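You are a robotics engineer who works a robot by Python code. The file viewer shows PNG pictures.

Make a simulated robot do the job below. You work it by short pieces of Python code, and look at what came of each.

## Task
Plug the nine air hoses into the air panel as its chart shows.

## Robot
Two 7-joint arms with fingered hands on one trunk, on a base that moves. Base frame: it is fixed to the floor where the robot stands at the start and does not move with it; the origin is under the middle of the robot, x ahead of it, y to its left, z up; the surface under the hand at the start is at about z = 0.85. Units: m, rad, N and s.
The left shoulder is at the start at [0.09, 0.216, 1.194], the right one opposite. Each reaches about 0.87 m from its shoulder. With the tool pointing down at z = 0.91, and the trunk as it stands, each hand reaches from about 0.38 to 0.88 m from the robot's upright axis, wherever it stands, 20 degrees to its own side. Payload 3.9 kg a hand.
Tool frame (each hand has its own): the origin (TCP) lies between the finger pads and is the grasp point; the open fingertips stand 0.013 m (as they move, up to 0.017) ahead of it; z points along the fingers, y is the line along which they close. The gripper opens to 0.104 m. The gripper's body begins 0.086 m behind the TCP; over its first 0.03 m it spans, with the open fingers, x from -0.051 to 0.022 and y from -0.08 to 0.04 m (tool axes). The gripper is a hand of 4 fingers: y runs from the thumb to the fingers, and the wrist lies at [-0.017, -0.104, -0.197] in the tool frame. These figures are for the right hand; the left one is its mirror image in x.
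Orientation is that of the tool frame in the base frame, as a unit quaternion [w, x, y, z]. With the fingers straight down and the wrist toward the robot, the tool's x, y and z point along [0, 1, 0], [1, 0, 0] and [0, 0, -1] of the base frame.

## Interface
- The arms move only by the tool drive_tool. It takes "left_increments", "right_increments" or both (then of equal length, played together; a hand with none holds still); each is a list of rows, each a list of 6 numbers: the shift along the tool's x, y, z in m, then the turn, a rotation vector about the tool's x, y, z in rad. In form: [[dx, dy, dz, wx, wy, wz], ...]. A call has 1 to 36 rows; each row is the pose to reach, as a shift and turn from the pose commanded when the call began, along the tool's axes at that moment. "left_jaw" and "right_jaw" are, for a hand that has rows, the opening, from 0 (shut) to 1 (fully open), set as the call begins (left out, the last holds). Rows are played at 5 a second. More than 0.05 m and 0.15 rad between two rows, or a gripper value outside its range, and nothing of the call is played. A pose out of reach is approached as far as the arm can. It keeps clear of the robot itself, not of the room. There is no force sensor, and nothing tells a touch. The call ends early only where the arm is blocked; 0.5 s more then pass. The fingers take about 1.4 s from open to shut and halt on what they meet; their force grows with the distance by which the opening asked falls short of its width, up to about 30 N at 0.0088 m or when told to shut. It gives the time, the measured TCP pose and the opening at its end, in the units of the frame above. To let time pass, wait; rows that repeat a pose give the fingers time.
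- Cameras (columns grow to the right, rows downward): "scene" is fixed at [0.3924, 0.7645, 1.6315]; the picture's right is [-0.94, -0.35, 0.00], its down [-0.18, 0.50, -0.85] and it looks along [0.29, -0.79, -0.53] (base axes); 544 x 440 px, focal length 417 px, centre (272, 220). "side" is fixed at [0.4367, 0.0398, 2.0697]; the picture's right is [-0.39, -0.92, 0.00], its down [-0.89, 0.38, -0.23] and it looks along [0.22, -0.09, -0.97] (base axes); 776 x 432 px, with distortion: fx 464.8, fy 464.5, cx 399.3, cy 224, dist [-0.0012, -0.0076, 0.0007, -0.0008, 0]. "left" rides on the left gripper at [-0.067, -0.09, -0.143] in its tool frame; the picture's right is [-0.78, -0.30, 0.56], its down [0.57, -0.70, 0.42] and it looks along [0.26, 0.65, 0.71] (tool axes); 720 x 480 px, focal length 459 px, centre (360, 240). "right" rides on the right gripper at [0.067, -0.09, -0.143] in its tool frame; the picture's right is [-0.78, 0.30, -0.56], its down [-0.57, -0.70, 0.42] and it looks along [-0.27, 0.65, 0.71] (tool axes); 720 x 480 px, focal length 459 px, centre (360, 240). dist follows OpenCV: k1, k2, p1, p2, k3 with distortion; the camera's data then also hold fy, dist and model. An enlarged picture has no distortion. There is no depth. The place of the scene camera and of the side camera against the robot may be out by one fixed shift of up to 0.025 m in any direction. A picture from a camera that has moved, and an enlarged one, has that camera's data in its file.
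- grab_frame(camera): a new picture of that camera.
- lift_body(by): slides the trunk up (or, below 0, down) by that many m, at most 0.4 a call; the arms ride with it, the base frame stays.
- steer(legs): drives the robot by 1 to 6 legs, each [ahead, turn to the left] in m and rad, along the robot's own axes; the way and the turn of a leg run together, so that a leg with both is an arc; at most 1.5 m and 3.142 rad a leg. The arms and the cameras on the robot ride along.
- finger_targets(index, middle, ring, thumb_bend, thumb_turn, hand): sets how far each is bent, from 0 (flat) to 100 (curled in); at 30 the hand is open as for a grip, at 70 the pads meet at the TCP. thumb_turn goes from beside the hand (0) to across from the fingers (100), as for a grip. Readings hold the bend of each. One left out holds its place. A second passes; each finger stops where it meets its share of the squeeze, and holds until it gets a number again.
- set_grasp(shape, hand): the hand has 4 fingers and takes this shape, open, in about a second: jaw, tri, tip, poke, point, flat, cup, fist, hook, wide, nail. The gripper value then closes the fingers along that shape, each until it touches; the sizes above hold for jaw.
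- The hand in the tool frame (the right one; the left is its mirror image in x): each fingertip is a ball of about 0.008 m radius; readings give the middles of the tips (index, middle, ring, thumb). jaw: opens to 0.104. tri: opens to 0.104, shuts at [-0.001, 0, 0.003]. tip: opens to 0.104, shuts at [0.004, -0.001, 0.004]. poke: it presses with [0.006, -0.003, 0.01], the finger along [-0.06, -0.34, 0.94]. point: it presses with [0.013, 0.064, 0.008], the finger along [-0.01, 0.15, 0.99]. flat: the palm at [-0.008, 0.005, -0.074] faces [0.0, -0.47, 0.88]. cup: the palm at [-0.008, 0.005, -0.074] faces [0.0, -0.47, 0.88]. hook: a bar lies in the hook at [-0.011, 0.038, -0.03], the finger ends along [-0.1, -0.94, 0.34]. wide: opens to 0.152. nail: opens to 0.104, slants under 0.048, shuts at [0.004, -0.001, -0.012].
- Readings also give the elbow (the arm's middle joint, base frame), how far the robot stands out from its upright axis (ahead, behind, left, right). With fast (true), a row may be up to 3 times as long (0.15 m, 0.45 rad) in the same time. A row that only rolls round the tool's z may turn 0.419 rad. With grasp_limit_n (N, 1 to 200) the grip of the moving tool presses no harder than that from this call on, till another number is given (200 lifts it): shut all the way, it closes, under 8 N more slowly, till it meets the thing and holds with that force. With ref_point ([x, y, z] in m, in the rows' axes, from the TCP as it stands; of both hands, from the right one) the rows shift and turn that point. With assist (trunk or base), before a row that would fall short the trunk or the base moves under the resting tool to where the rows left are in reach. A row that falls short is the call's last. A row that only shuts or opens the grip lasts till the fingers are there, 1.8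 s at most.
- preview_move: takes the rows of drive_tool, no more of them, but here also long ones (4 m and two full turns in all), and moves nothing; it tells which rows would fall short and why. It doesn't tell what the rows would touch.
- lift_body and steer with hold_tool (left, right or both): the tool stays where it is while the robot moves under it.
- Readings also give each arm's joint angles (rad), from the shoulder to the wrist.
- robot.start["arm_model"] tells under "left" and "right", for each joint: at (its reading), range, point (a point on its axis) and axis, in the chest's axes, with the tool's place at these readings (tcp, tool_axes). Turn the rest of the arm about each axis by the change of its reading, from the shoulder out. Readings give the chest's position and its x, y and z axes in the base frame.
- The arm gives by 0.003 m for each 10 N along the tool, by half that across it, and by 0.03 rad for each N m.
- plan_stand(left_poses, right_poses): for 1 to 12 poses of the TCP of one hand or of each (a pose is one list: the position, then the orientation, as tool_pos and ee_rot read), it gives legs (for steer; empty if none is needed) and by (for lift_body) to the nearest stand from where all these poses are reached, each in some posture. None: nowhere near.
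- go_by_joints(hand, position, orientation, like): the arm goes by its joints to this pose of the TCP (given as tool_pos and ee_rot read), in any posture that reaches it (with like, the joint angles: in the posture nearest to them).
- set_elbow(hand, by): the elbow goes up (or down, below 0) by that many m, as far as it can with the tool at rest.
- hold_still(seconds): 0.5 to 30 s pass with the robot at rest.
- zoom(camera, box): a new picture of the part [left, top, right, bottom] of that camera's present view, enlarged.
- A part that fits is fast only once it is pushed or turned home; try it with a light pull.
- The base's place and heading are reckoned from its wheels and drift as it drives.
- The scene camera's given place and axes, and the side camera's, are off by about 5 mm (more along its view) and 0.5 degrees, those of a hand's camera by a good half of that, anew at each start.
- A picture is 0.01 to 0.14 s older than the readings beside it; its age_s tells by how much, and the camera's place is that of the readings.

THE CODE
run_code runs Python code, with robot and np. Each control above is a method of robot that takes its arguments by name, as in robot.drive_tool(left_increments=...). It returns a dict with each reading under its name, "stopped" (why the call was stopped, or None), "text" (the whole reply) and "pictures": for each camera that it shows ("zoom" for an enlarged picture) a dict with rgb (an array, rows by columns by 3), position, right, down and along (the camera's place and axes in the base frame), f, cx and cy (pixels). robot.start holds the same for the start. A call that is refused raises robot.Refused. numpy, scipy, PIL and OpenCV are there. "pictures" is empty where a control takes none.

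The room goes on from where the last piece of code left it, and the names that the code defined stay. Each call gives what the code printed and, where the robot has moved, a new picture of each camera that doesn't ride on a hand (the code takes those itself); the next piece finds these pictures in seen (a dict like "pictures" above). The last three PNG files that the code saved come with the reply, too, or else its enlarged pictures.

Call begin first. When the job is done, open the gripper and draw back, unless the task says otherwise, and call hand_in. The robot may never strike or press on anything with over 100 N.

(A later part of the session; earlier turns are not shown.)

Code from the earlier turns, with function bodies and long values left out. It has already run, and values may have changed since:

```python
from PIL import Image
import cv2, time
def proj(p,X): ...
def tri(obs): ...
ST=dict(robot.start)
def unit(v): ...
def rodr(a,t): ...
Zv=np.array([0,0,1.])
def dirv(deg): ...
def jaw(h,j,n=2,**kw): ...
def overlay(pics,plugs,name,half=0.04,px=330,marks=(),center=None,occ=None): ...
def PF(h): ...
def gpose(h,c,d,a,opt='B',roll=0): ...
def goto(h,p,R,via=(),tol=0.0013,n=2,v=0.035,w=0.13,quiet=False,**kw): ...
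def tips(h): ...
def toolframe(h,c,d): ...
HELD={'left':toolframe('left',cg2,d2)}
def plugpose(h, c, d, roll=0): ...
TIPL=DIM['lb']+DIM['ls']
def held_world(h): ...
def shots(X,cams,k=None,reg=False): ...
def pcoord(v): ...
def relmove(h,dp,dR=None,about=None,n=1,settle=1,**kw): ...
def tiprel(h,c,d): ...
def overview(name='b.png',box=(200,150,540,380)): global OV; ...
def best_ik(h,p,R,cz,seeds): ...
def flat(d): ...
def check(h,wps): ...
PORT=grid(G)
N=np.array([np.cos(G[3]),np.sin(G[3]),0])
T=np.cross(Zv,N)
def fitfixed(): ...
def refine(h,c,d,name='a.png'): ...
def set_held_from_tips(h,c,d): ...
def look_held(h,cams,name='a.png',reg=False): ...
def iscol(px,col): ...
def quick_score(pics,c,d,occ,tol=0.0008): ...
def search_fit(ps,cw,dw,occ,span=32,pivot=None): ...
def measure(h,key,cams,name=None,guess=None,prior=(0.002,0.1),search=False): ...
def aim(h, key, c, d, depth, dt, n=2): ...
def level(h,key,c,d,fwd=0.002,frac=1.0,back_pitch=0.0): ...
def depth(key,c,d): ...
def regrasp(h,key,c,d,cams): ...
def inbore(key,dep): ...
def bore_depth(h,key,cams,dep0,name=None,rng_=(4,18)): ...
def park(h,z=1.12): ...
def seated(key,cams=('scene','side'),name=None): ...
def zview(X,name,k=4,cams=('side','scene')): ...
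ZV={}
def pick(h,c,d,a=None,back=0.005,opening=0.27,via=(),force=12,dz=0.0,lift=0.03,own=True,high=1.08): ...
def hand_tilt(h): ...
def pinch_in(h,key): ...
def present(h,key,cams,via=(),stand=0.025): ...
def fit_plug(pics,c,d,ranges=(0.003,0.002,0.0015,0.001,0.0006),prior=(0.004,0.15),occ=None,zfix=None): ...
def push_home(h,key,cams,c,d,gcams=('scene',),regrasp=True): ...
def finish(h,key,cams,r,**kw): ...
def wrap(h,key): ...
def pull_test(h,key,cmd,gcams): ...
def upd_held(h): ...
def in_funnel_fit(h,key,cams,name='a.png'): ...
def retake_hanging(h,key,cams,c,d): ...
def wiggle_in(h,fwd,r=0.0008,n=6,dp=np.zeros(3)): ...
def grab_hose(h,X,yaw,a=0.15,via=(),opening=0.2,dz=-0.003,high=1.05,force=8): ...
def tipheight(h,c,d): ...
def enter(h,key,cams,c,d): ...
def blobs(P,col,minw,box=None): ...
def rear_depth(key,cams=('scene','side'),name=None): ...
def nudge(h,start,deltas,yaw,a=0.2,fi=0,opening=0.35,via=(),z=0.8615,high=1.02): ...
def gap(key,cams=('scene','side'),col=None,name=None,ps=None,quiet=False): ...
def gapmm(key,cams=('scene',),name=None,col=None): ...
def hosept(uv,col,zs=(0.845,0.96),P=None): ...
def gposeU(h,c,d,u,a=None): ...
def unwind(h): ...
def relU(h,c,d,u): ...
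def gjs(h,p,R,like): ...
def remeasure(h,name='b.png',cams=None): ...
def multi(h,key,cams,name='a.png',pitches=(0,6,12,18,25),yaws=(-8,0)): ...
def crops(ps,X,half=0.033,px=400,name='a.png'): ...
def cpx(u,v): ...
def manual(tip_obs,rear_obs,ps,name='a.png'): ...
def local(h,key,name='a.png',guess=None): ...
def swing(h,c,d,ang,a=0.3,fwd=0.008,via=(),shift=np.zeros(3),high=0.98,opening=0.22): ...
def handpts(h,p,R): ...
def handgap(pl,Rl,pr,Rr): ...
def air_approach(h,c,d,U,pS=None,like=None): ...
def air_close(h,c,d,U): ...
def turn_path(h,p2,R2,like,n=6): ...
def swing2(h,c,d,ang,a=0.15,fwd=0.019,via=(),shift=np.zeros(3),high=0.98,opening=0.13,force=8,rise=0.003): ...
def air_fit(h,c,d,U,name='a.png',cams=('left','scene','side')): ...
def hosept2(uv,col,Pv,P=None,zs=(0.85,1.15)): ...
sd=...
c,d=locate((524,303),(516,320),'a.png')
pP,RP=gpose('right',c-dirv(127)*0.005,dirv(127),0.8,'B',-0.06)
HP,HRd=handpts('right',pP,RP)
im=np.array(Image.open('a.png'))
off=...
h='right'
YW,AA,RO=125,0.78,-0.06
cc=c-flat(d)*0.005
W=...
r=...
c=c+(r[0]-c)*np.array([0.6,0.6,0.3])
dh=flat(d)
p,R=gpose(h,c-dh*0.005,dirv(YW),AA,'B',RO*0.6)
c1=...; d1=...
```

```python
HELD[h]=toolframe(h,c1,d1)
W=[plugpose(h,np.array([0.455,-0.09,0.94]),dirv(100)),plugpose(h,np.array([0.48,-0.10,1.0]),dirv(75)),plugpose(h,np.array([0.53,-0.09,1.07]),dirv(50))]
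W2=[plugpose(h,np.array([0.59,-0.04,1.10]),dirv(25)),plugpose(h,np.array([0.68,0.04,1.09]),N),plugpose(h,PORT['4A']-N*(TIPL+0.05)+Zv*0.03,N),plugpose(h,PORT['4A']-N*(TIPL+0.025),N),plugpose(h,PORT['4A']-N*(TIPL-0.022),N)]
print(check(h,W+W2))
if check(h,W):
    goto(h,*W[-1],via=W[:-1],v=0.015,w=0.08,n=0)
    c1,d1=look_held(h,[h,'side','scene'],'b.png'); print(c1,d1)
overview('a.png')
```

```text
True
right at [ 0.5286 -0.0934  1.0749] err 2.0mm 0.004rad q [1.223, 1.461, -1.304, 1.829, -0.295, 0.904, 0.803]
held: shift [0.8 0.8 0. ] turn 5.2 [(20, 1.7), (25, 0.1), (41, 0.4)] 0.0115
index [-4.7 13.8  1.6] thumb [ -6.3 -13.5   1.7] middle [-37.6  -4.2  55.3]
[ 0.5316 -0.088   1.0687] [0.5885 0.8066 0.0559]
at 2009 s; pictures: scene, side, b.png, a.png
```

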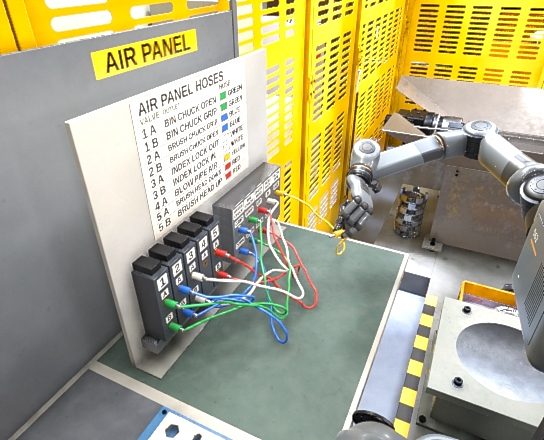

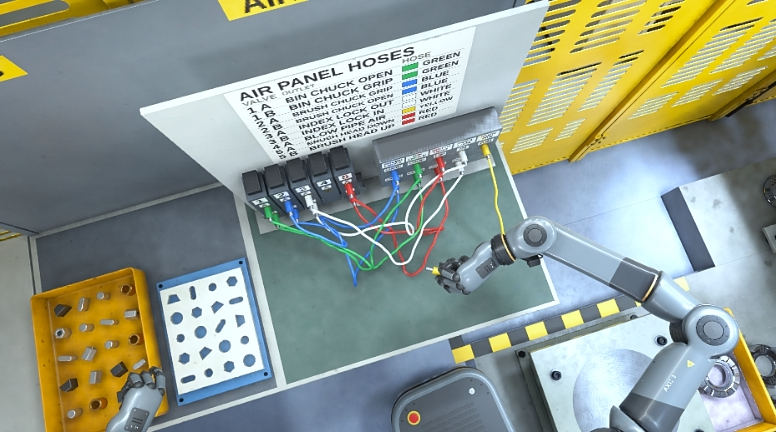

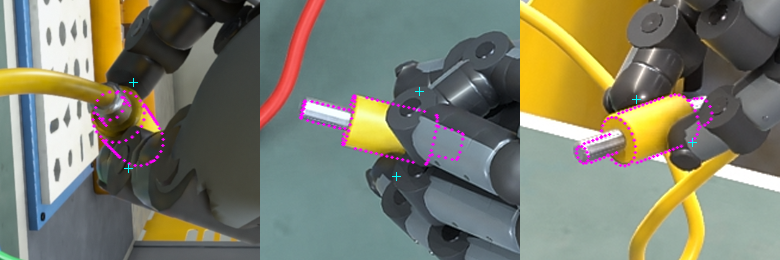

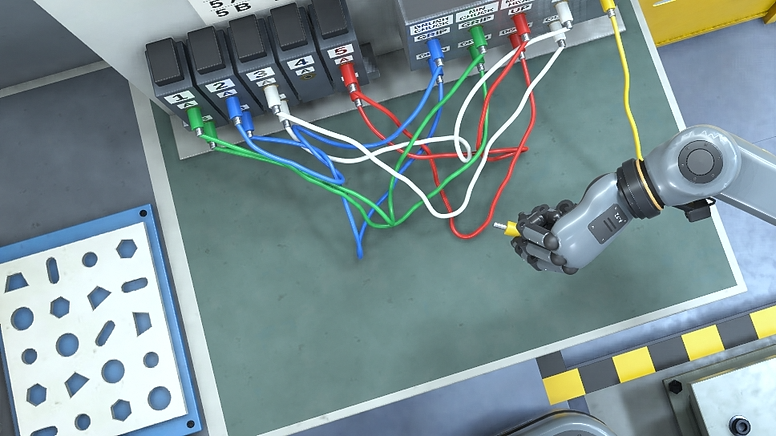

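```python
HELD[h]=toolframe(h,c1,d1)
W=[plugpose(h,np.array([0.59,-0.05,1.10]),dirv(28)),plugpose(h,np.array([0.66,0.01,1.10]),dirv(8))]
if check(h,W):
    goto(h,*W[-1],via=W[:-1],v=0.012,w=0.07,n=0)
    c1,d1=look_held(h,[h,'side','scene'],'b.png'); print(c1,d1)
zview(np.array([0.65,-0.13,1.0]),'a.png',k=2.5)
```

```text
right at [0.6553 0.0078 1.1068] err 1.2mm 0.006rad q [2.051, 1.047, -2.033, 1.656, -0.796, 0.113, 2.107]
held: shift [-0.2 -0.1  1.3] turn 6.5 [(16, 0.6), (10, 0.1), (11, 0.2)] 0.0115
index [-3.9 14.   0.9] thumb [ -6.4 -13.2   1. ] middle [-31.4  -3.5  57.7]
[0.6607 0.0094 1.1016] [0.9781 0.176  0.1107]
at 2013 s; pictures: scene, side, b.png, a.png
```

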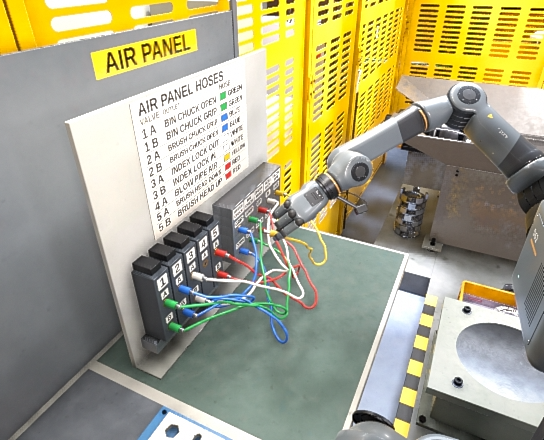

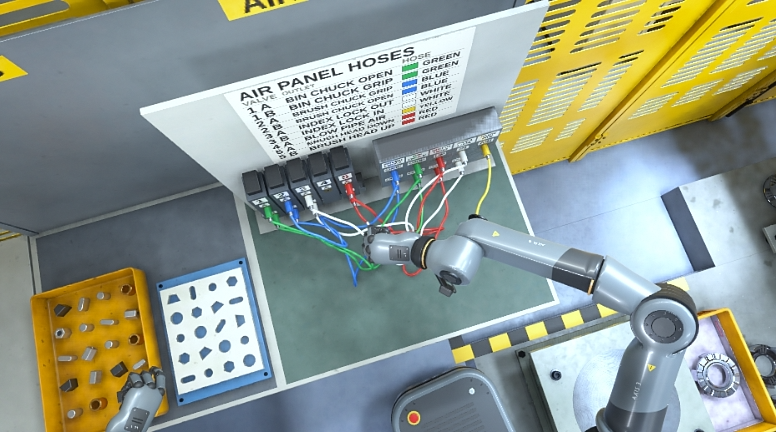

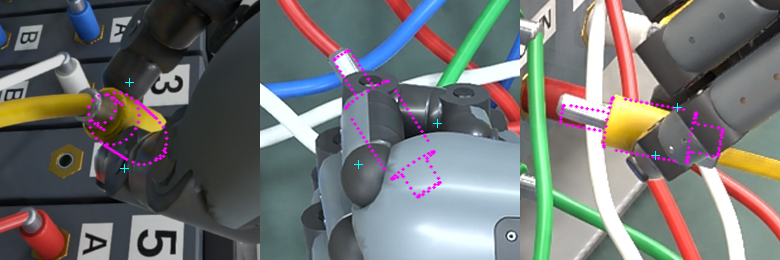

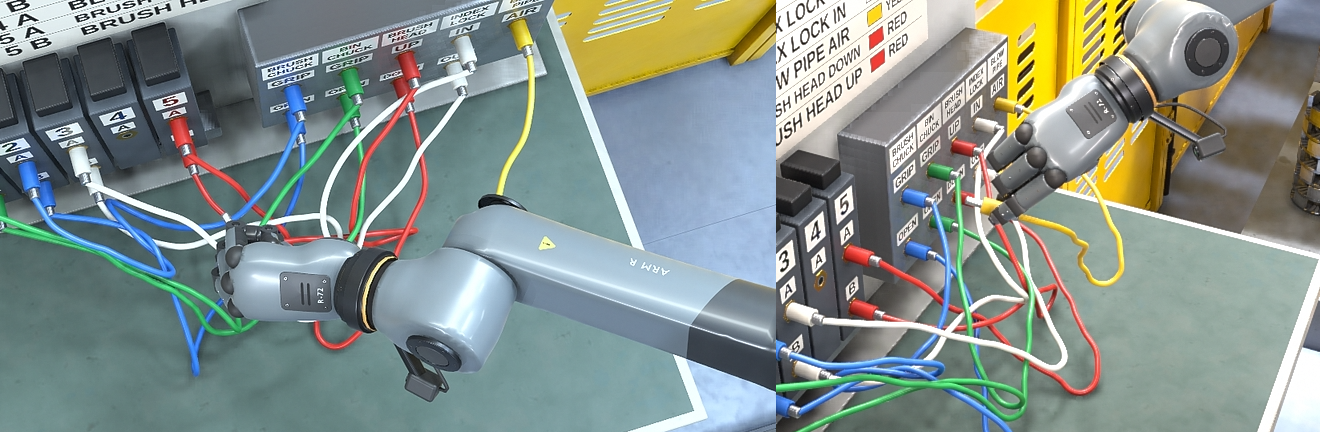

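```python
key='4A'; CAMS=[h,'scene','side']
HELD[h]=toolframe(h,c1,d1)
dt=unit(N+Zv*0.08)
W=[plugpose(h,PORT[key]-N*(TIPL+0.05)+Zv*0.045,dt),plugpose(h,PORT[key]-N*0.022-dt*TIPL+Zv*0.006,dt)]
if check(h,W+[plugpose(h,PORT[key]-N*(TIPL-0.022),dt)]):
    goto(h,*W[-1],via=W[:-1],v=0.012,w=0.07,n=1)
    c,d=measure(h,key,CAMS,'b.png',search=True); tiprel(h,c,d); print(hand_tilt(h))
zview(np.array([0.72,-0.08,1.0]),'a.png',k=2.5)
```

```text
right at [0.7656 0.0748 1.0295] err 1.0mm 0.007rad q [2.077, 0.398, -2.419, 1.096, -0.463, -0.017, 2.393]
4A tip [-21.5  -1.5  10.9] ang [-3.2 15.2] dev [ 0.5 -0.1 -0. ] [(29, 0.4), (17, 0.0), (5, 0.0)] w 0.0096 S
index [-5.4 13.4  1.6] thumb [ -6.  -13.5   2. ] middle [-20.4  -6.1  62.6]
0.7099081207354379
at 2017 s; pictures: scene, side, b.png, a.png
```

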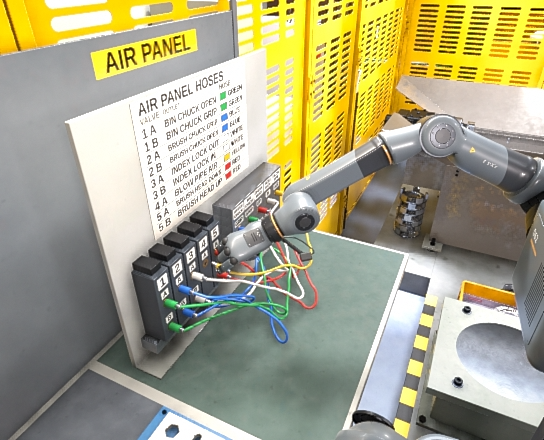

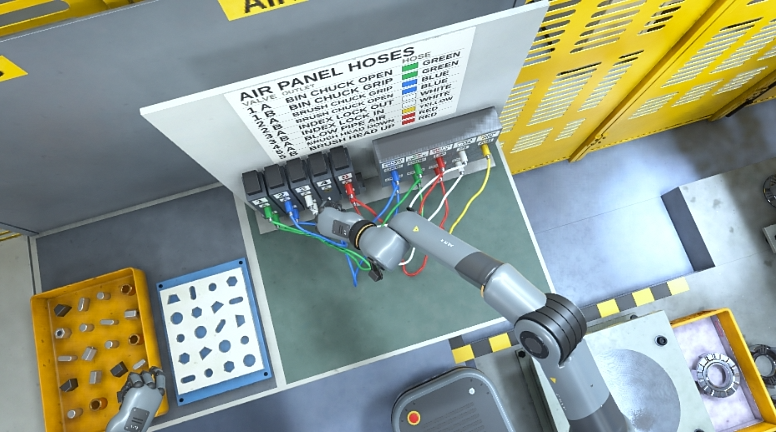

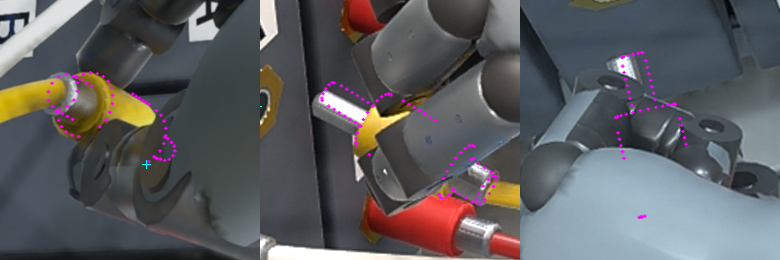

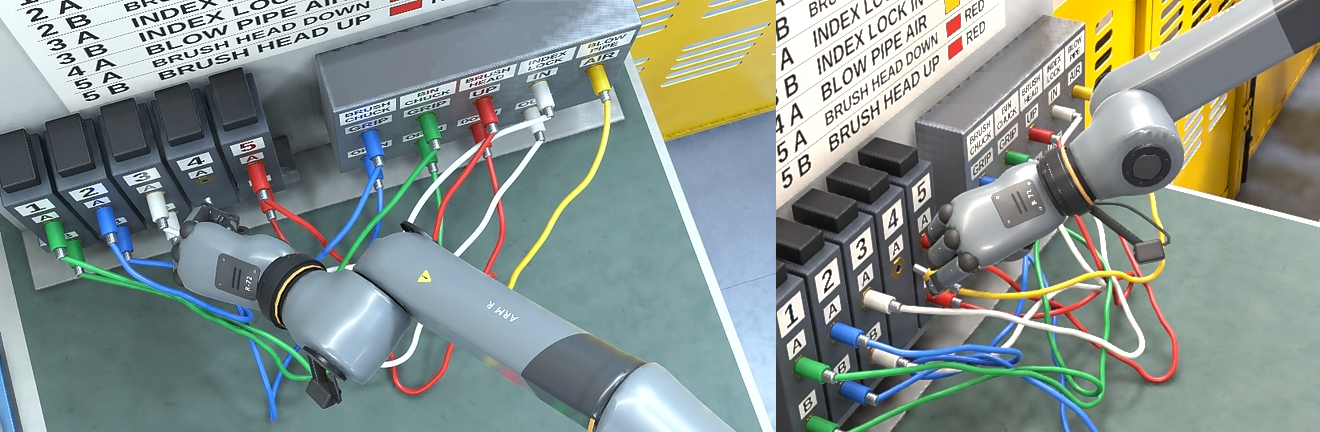

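```python
ps=shots(c+d*0.008,CAMS,reg=True); crops(ps,c+d*0.008,0.04,440,'a.png'); print([p['nreg'] for p in ps]); print(tips(h))
```

```text
[0, 0, 0]
[[0.7683 0.0888 1.0242]
 [0.7348 0.0748 1.0789]
 [0.7397 0.0648 1.0953]
 [0.7631 0.0624 1.0244]]
at 2017 s; pictures: a.png
```

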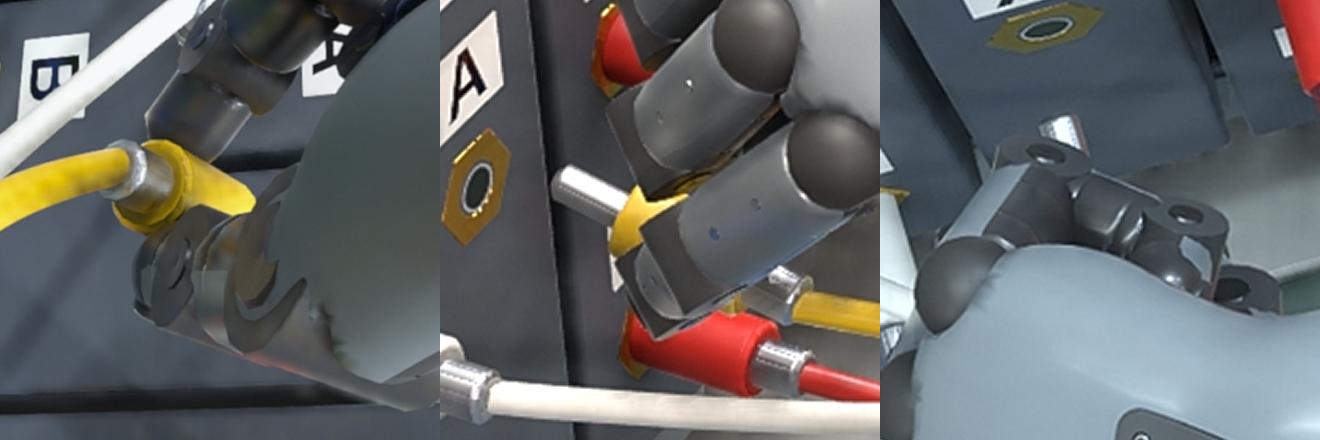

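```python
Xt,e1=tri([cpx(559,179),cpx(1059,119)]); Xf,e2=tri([cpx(122,168),cpx(799,298)]); print(pcoord(Xt-PORT[key])*1000,e1,pcoord(Xf-PORT[key])*1000,e2,np.linalg.norm(Xt-Xf))
Xp_,e3=tri([cpx(478,188),cpx(1043,29)]); print('port seen',pcoord(Xp_-PORT[key])*1000,e3)
d=unit(Xt-Xf); c=Xt-d*TIPL
c,d=measure(h,key,CAMS,'b.png',guess=(c,d)); tiprel(h,c,d)
```

```text
[-20.6444   1.6537   9.848 ] [0.3, 0.3] [-69.7062   0.459   -2.1982] [0.6, 0.6] 0.050533199559163904
port seen [-0.5265  0.4944  0.3435] [0.3, 0.3]
4A tip [-20.6   0.    8. ] ang [-0.7 11.4] dev [-0.2 -0.7 -0.7] [(30, 0.5), (20, 0.1), (7, 0.1)] w 0.0096 
index [-5.2 13.3  2.2] thumb [ -6.9 -13.5   2.8] middle [-25.2  -4.7  62.1]
at 2017 s; pictures: b.png
```

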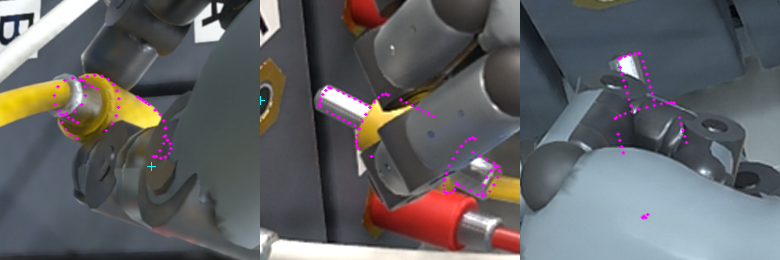

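```python
BIAS=Xp_-PORT[key]
d=unit(Xt-Xf); c=Xt-BIAS-d*TIPL; HELD[h]=toolframe(h,c,d)
dt=unit(N+Zv*np.tan(np.radians(12)))
aim(h,key,c,d,-0.012,dt); c,d=held_world(h); aim(h,key,c,d,-0.006,dt)
c,d=held_world(h); print(pcoord(c+d*TIPL-PORT[key])*1000,hand_tilt(h),ST[h+'_gripper_width'])
ps=shots(PORT[key]-N*0.02,CAMS,reg=True); crops(ps,PORT[key]-N*0.025,0.04,440,'a.png')
```

```text
[-7.4464  0.0137  0.577 ] 0.672642806716983 0.0096
at 2018 s; pictures: scene, side, a.png
```

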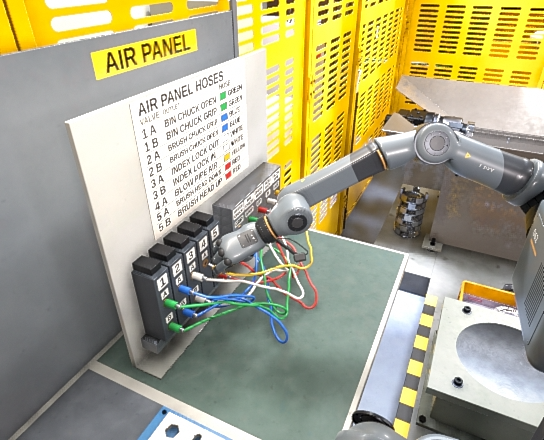

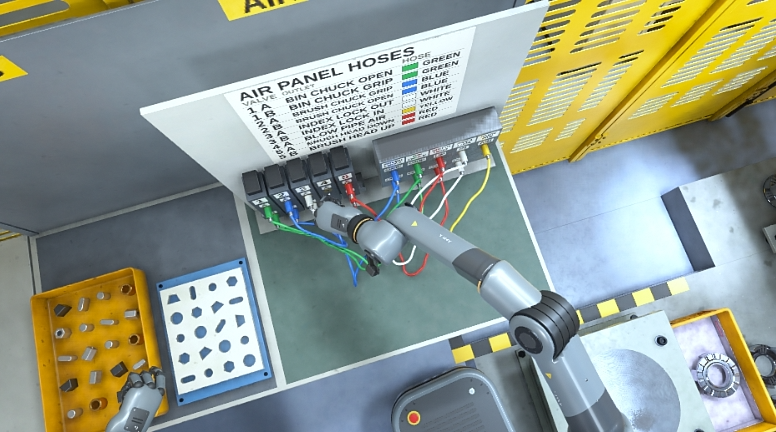

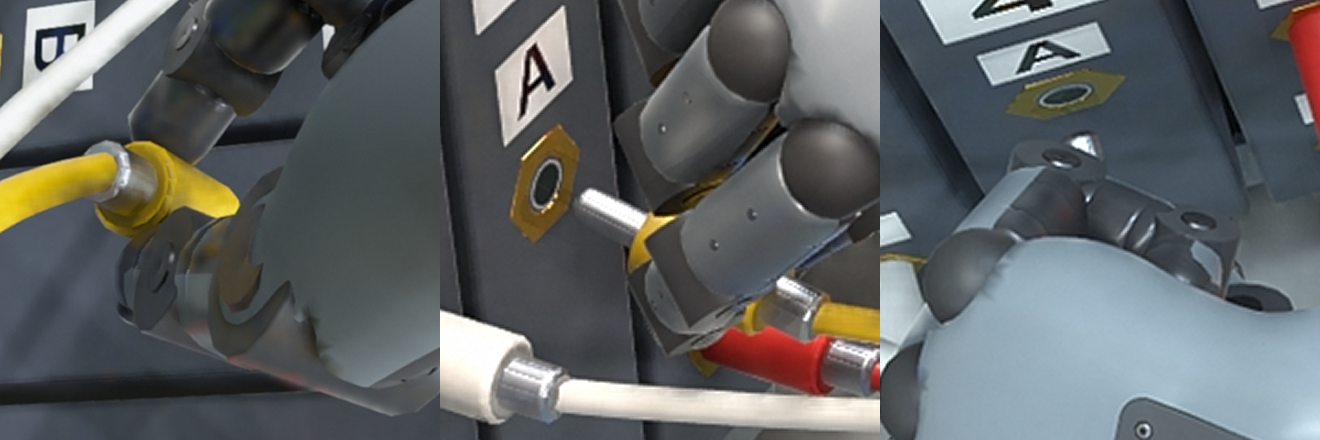

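```python
Xt,e1=tri([cpx(582,201),cpx(1081,137)]); Xf,e2=tri([cpx(108,174),cpx(816,315)]); Xp_,e3=tri([cpx(545,183),cpx(1065,95)])
print('tip-port',pcoord(Xt-Xp_)*1000,e1,e3,'ferrule',pcoord(Xf-Xp_)*1000,e2,'bias',pcoord(Xp_-PORT[key])*1000)
d=unit(Xt-Xf); print(np.degrees(pcoord(d)[1:]))
print([np.round(pcoord(t_-PORT[key])*1000,1) for t_ in tips(h)])
zview(PORT[key]-N*0.02+Zv*0.04,'b.png',k=6)
```

```text
tip-port [-7.7194 -0.5441 -2.0128] [0.2, 0.2] [0.0, 0.0] ferrule [-57.493    0.6433  -9.5967] [0.4, 0.4] bias [-0.1574  0.0358  0.0937]
[-1.3508  8.628 ]
[array([-40. ,  13.5,  -4. ]), array([-70.3,  -3.7,  51.6]), array([-64. , -13.4,  67.8]), array([-42.9, -13.2,  -3.9])]
at 2018 s; pictures: b.png
```

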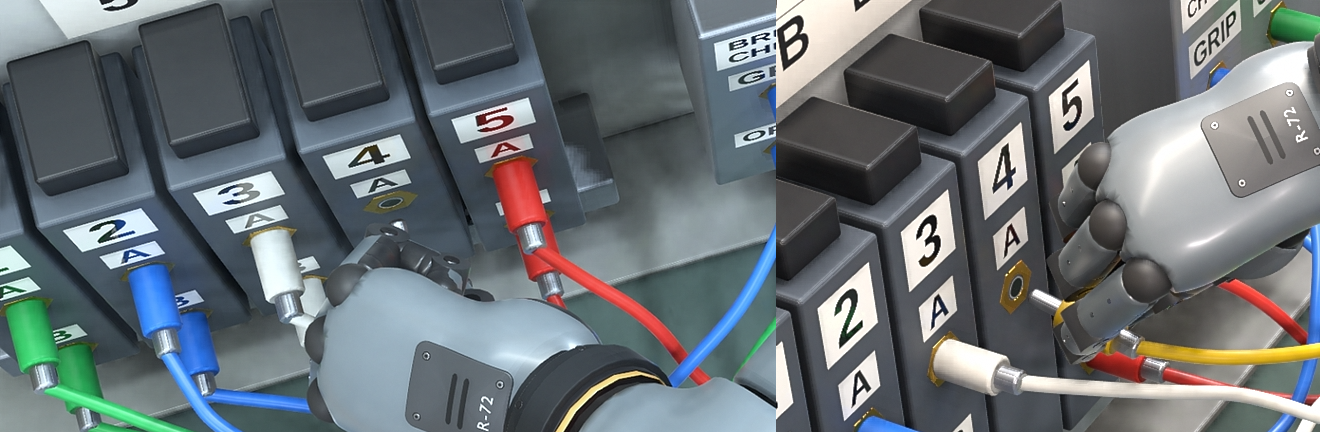

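```python
relmove(h,N*0.0062+Zv*0.0013+T*0.0002,n=4)
print([np.round(pcoord(t_-PORT[key])*1000,1) for t_ in tips(h)[[0,3]]],ST[h+'_gripper_width'])
ps=shots(PORT[key]-N*0.01,CAMS,reg=True); crops(ps[1:],PORT[key]-N*0.005,0.018,440,'a.png')
```

```text
[array([-32.8,  15.2,  -3.3]), array([-35.7, -11.5,  -3.2])] 0.0096
at 2020 s; pictures: scene, side, a.png
```

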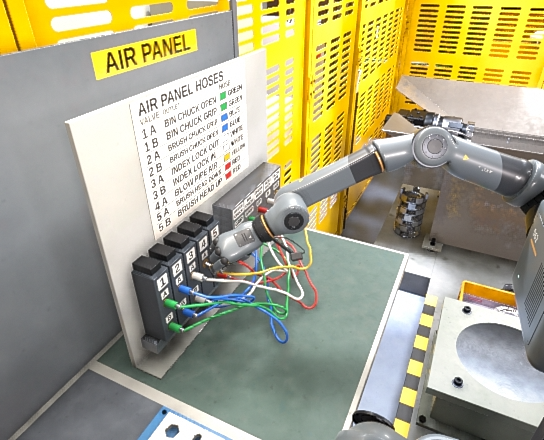

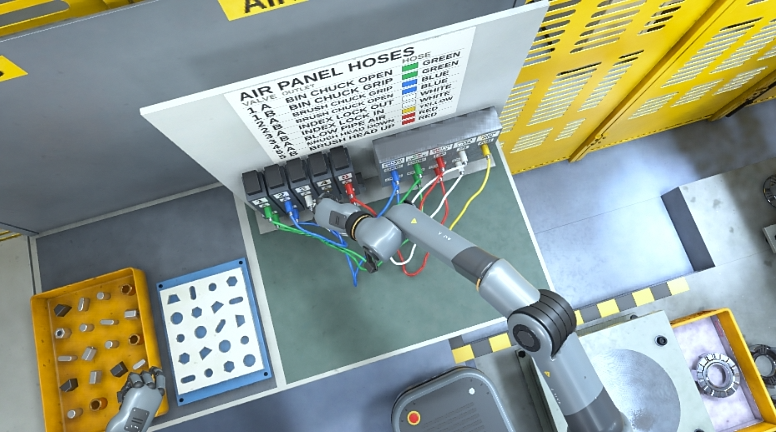

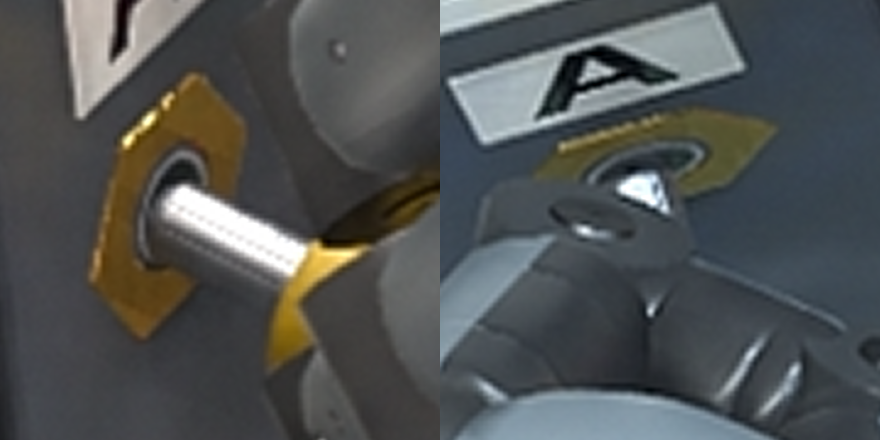

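```python
def st(name='a.png'):
    tp=tips(h); print('pinch',np.round(pcoord(tp[[0,3]].mean(0)-PORT[key])*1000,1),'w',ST[h+'_gripper_width'],'tilt %.2f'%hand_tilt(h),'q',ST[h+'_joint angles'],'ch',ST['chest position'][0])
    global ps
    ps=shots(PORT[key]-N*0.015,CAMS,reg=True); crops(ps,PORT[key]-N*0.022,0.035,440,name)
relmove(h,Zv*0.0006-T*0.001,n=2)
relmove(h,N*0.003+Zv*0.0005,n=3); st()
```

```text
pinch [-32.3   0.3  -2.7] w 0.0096 tilt 0.67 q [1.979, 0.375, -2.358, 0.937, -0.438, 0.077, 2.335] ch 0.0003
at 2021 s; pictures: scene, side, a.png
```

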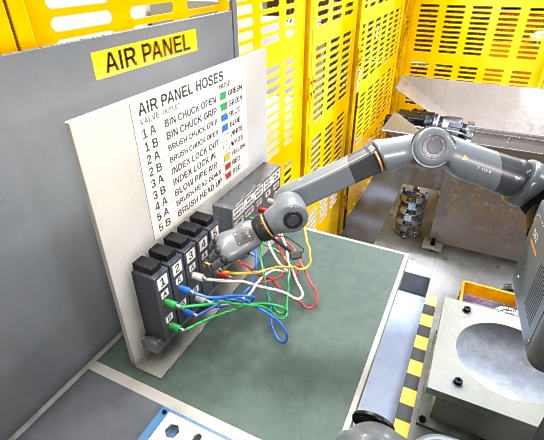

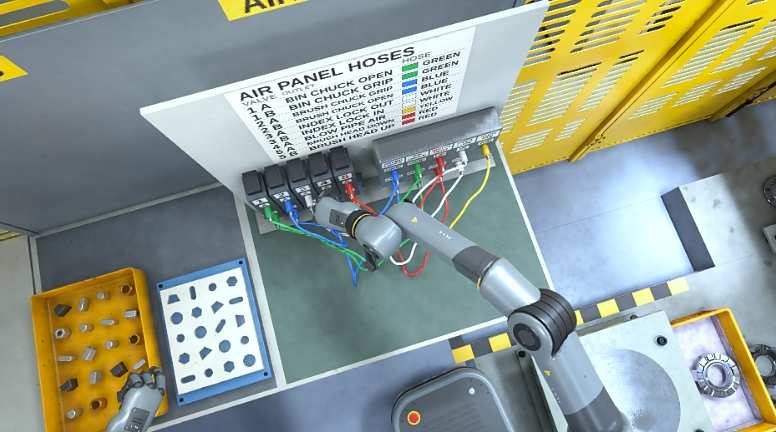

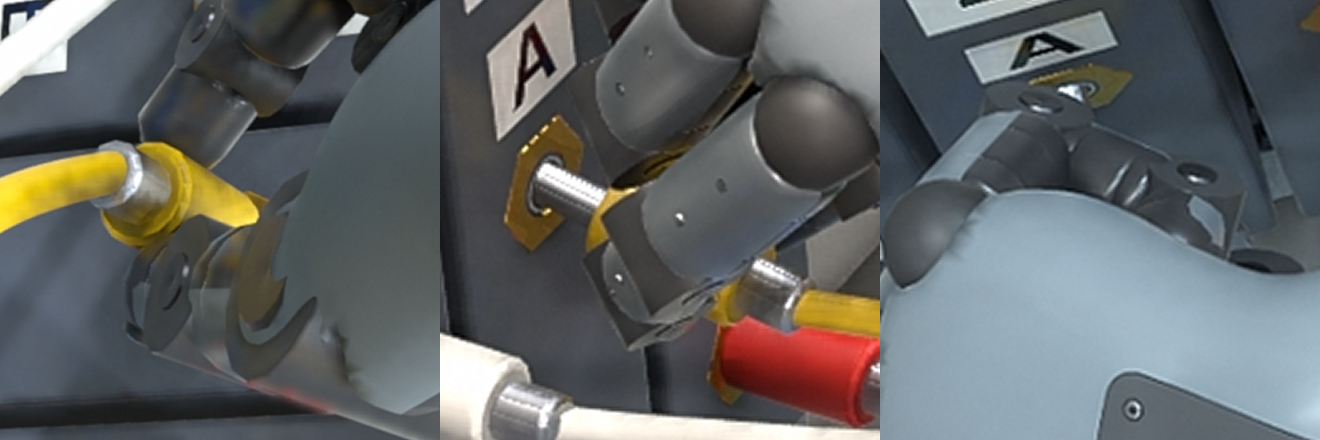

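```python
relmove(h,N*0.0012+Zv*0.0026,n=3); st('b.png')
relmove(h,N*0.001+Zv*0.0024,n=3); st()
```

```text
pinch [-30.7   0.1   0. ] w 0.0099 tilt 0.67 q [1.974, 0.374, -2.351, 0.925, -0.436, 0.086, 2.328] ch 0.0
pinch [-29.7  -1.2   4.4] w 0.0107 tilt 0.67 q [1.976, 0.379, -2.347, 0.923, -0.436, 0.093, 2.325] ch 0.0002
at 2024 s; pictures: scene, side, b.png, a.png
```

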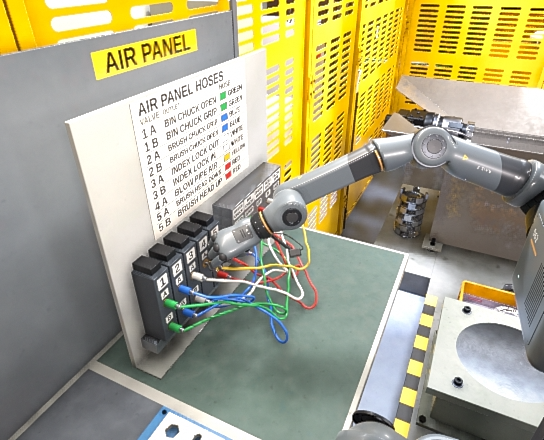

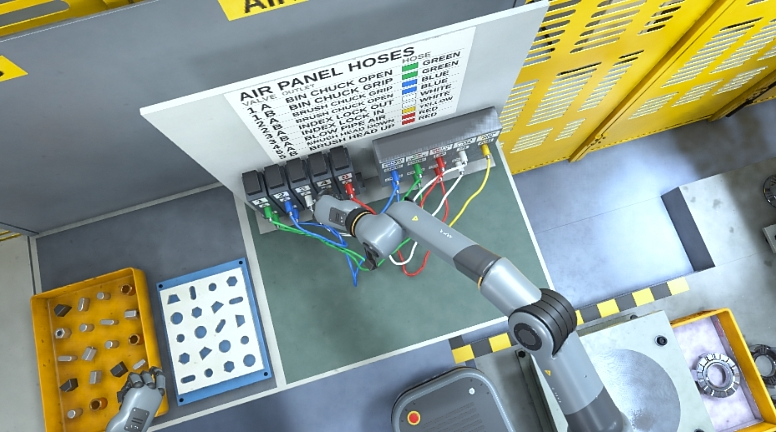

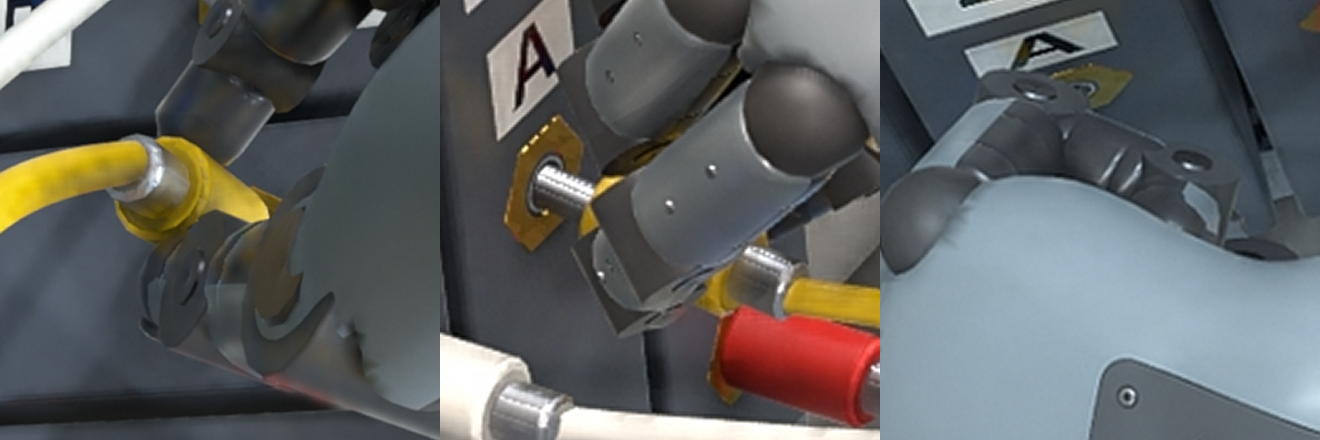

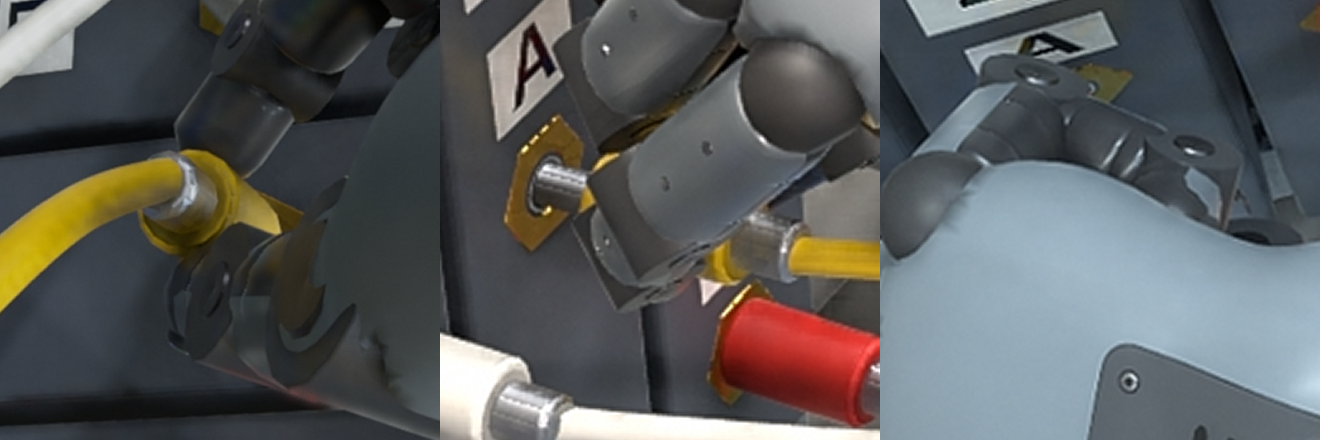

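```python
Xf,e2=tri([cpx(174,185),cpx(793,251)]); print(pcoord(Xf-PORT[key])*1000,e2)
f=pcoord(Xf-PORT[key]); print('angles',np.degrees(f[1:]/f[0]),'depth',(f[0]+0.0505)*1000)
g=gapmm(key,('scene',),name='a.png'); print(g)
for dep in (0.003,0.005):
    cc,dd=inbore(key,dep); overlay(ps,[(cc,dd)],'b.png' if dep==0.003 else 'c.png',px=330,center=PORT[key]-N*0.022,half=0.035)
```

```text
[-46.2012  -1.0906   1.2618] [0.1, 0.1]
angles [ 1.3525 -1.5648] depth 4.298799712561495
-2.2800000000000002
at 2024 s; pictures: a.png, b.png, c.png
```

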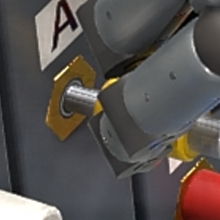

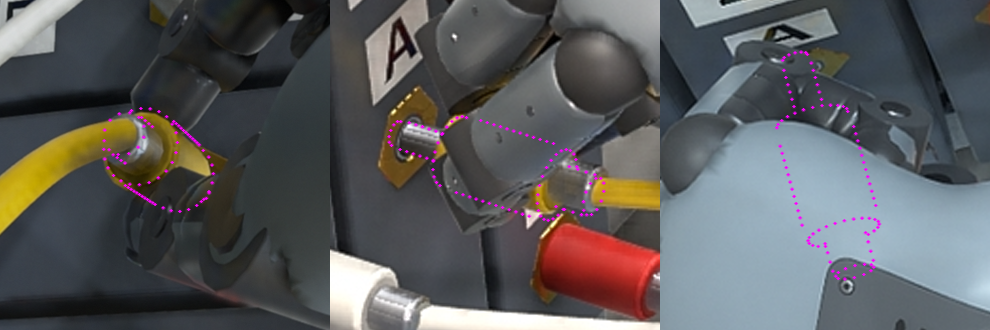

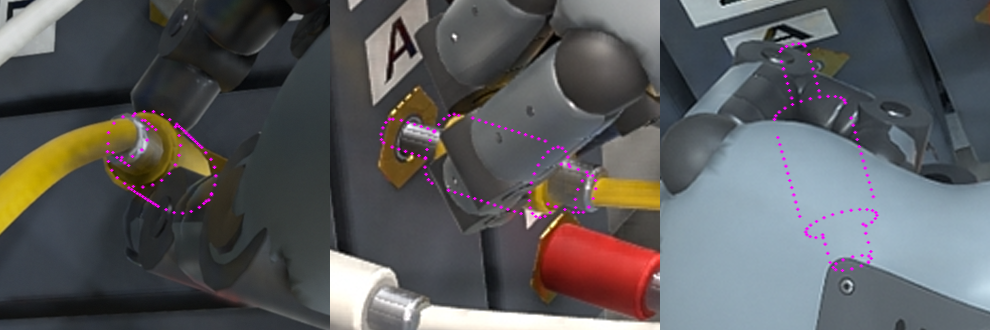

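```python
wiggle_in(h,0.004,r=0.0005,dp=T*0.0007-Zv*0.001,n=6); st()
```

```text
pinch [-25.8  -2.8   3.1] w 0.0098 tilt 0.67 q [1.957, 0.372, -2.334, 0.894, -0.433, 0.105, 2.306] ch 0.0007
at 2026 s; pictures: scene, side, a.png
```

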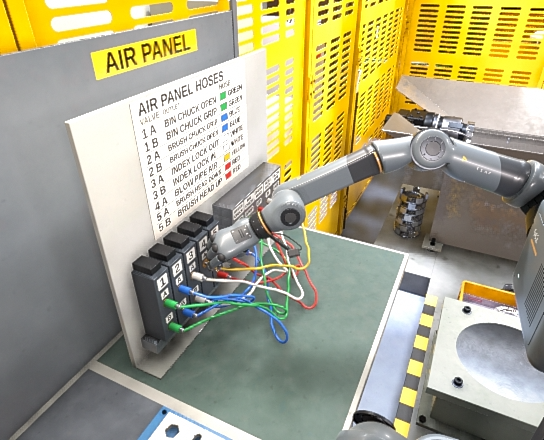

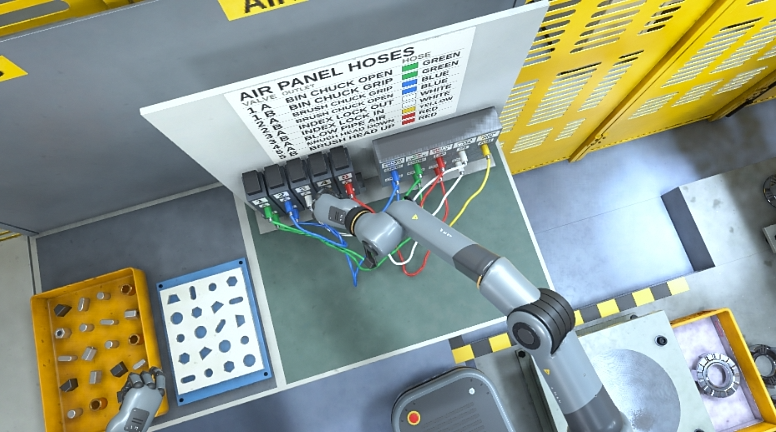

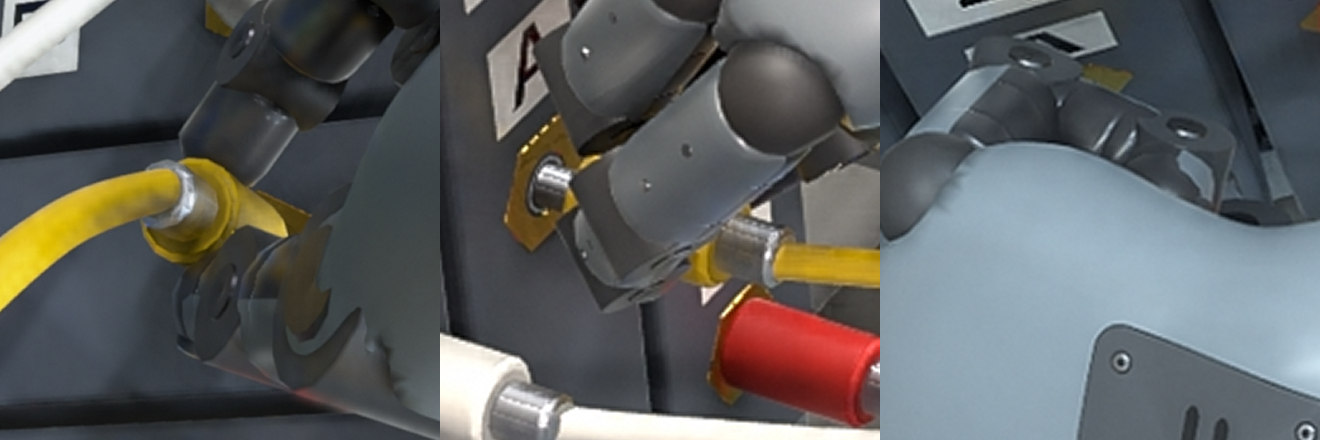

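```python
def ferr(a,b):
    Xf,e2=tri([cpx(*a),cpx(*b)]); f=pcoord(Xf-PORT[key]); print('ferrule',np.round(f*1000,1),e2,'angles',np.round(np.degrees(f[1:]/f[0]),1),'depth %.1f'%((f[0]+0.0505)*1000)); return f
f=ferr((173,193),(776,259))
print([np.round(pcoord(t_-PORT[key])*1000,1) for t_ in tips(h)])
cc,dd=inbore(key,f[0]+0.0505); overlay(ps[:2],[(cc,dd)],'b.png',px=400,center=PORT[key]-N*0.022,half=0.035)
```

```text
ferrule [-42.9  -0.9  -0.6] [0.6, 0.6] angles [1.3 0.8] depth 7.6
[array([-25.2,   9.9,   2.1]), array([-54.7,  -4.8,  57.4]), array([-48.4, -14.5,  73.5]), array([-26.2, -15.6,   3.9])]
at 2026 s; pictures: b.png
```

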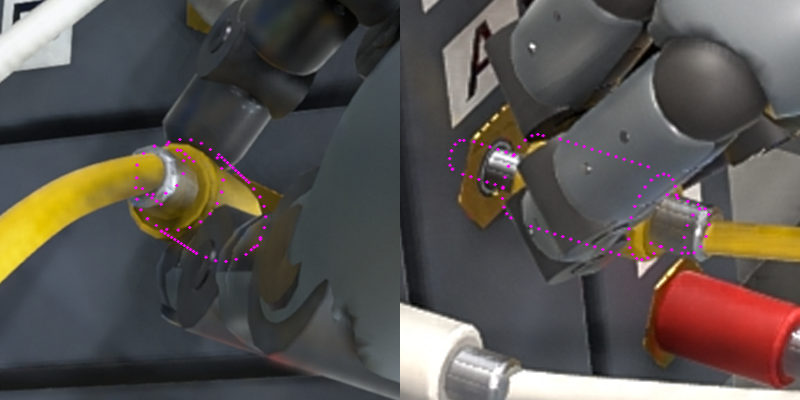

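```python
dep=0.0076
pG,RG=gpose(h,inbore(key,dep)[0]-N*0.0065-Zv*0.0015,N,0.85,'B',0)
if check(h,[(pG,RG),(pG+N*0.016,RG)]):
    jaw(h,0.22,3)
    goto(h,pG,RG,v=0.005,w=0.06,n=2,quiet=True); tiprel(h,*inbore(key,dep)); st()
```

```text
index [-5.3 20.7 -1.5] thumb [ -7.5 -19.   -3.6] middle [-34.8  -9.2  39.2]
pinch [-26.3   0.9  -2.5] w 0.0221 tilt 0.85 q [1.74, 0.52, -1.957, 0.962, -0.653, 0.03, 1.922] ch 0.001
at 2030 s; pictures: scene, side, a.png
```

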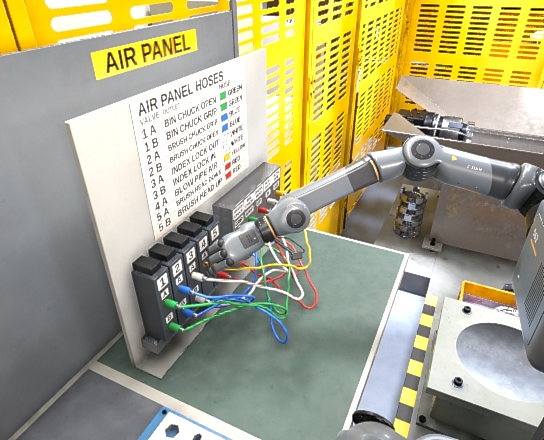

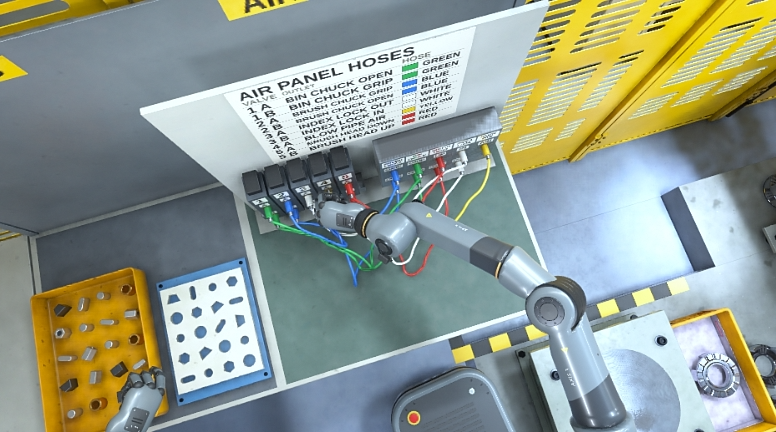

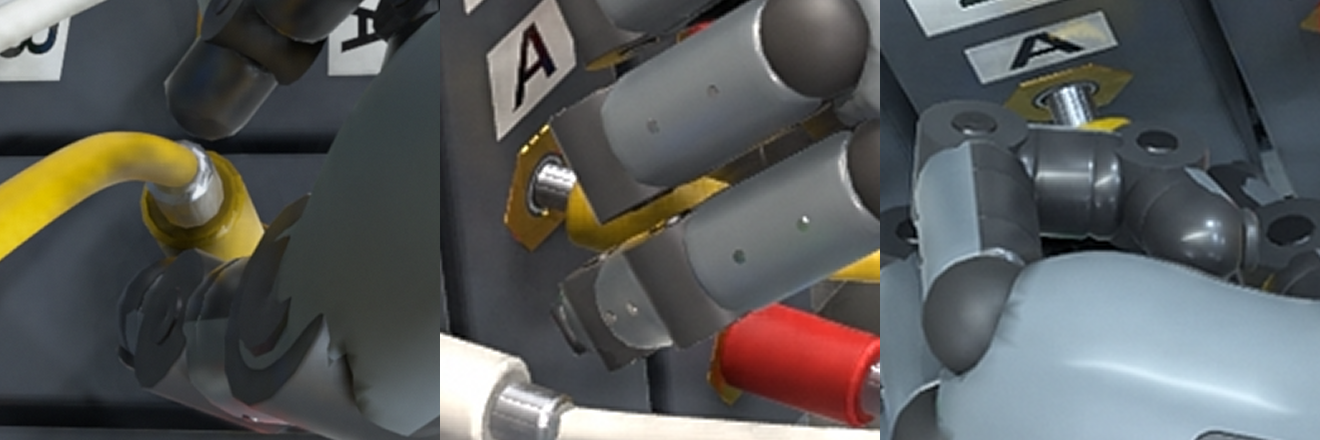

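```python
jaw(h,0.0,4,grasp_limit_n=16); off=dep-pinch_in(h,key); cmd=dep; tiprel(h,*inbore(key,dep))
relmove(h,N*(0.017-cmd),n=5); cmd=0.017
print('cmd',cmd,'pinch %.1f'%((pinch_in(h,key)+off)*1000)); st('b.png')
relmove(h,N*0.002,n=2); cmd+=0.002
print('cmd',cmd,'pinch %.1f'%((pinch_in(h,key)+off)*1000)); st('a.png')
```

```text
index [-7.1  9.7 -4.1] thumb [ -5.5 -17.9  -3.5] middle [-40.2 -10.5  45. ]
cmd 0.017 pinch 11.4
pinch [-22.4  -2.4  -1.8] w 0.0091 tilt 0.85 q [1.714, 0.504, -1.922, 0.916, -0.653, 0.061, 1.89] ch -0.0015
cmd 0.019000000000000003 pinch 11.8
pinch [-22.   -3.   -2.4] w 0.009 tilt 0.85 q [1.705, 0.504, -1.908, 0.909, -0.653, 0.068, 1.876] ch -0.0017
at 2034 s; pictures: scene, side, b.png, a.png
```

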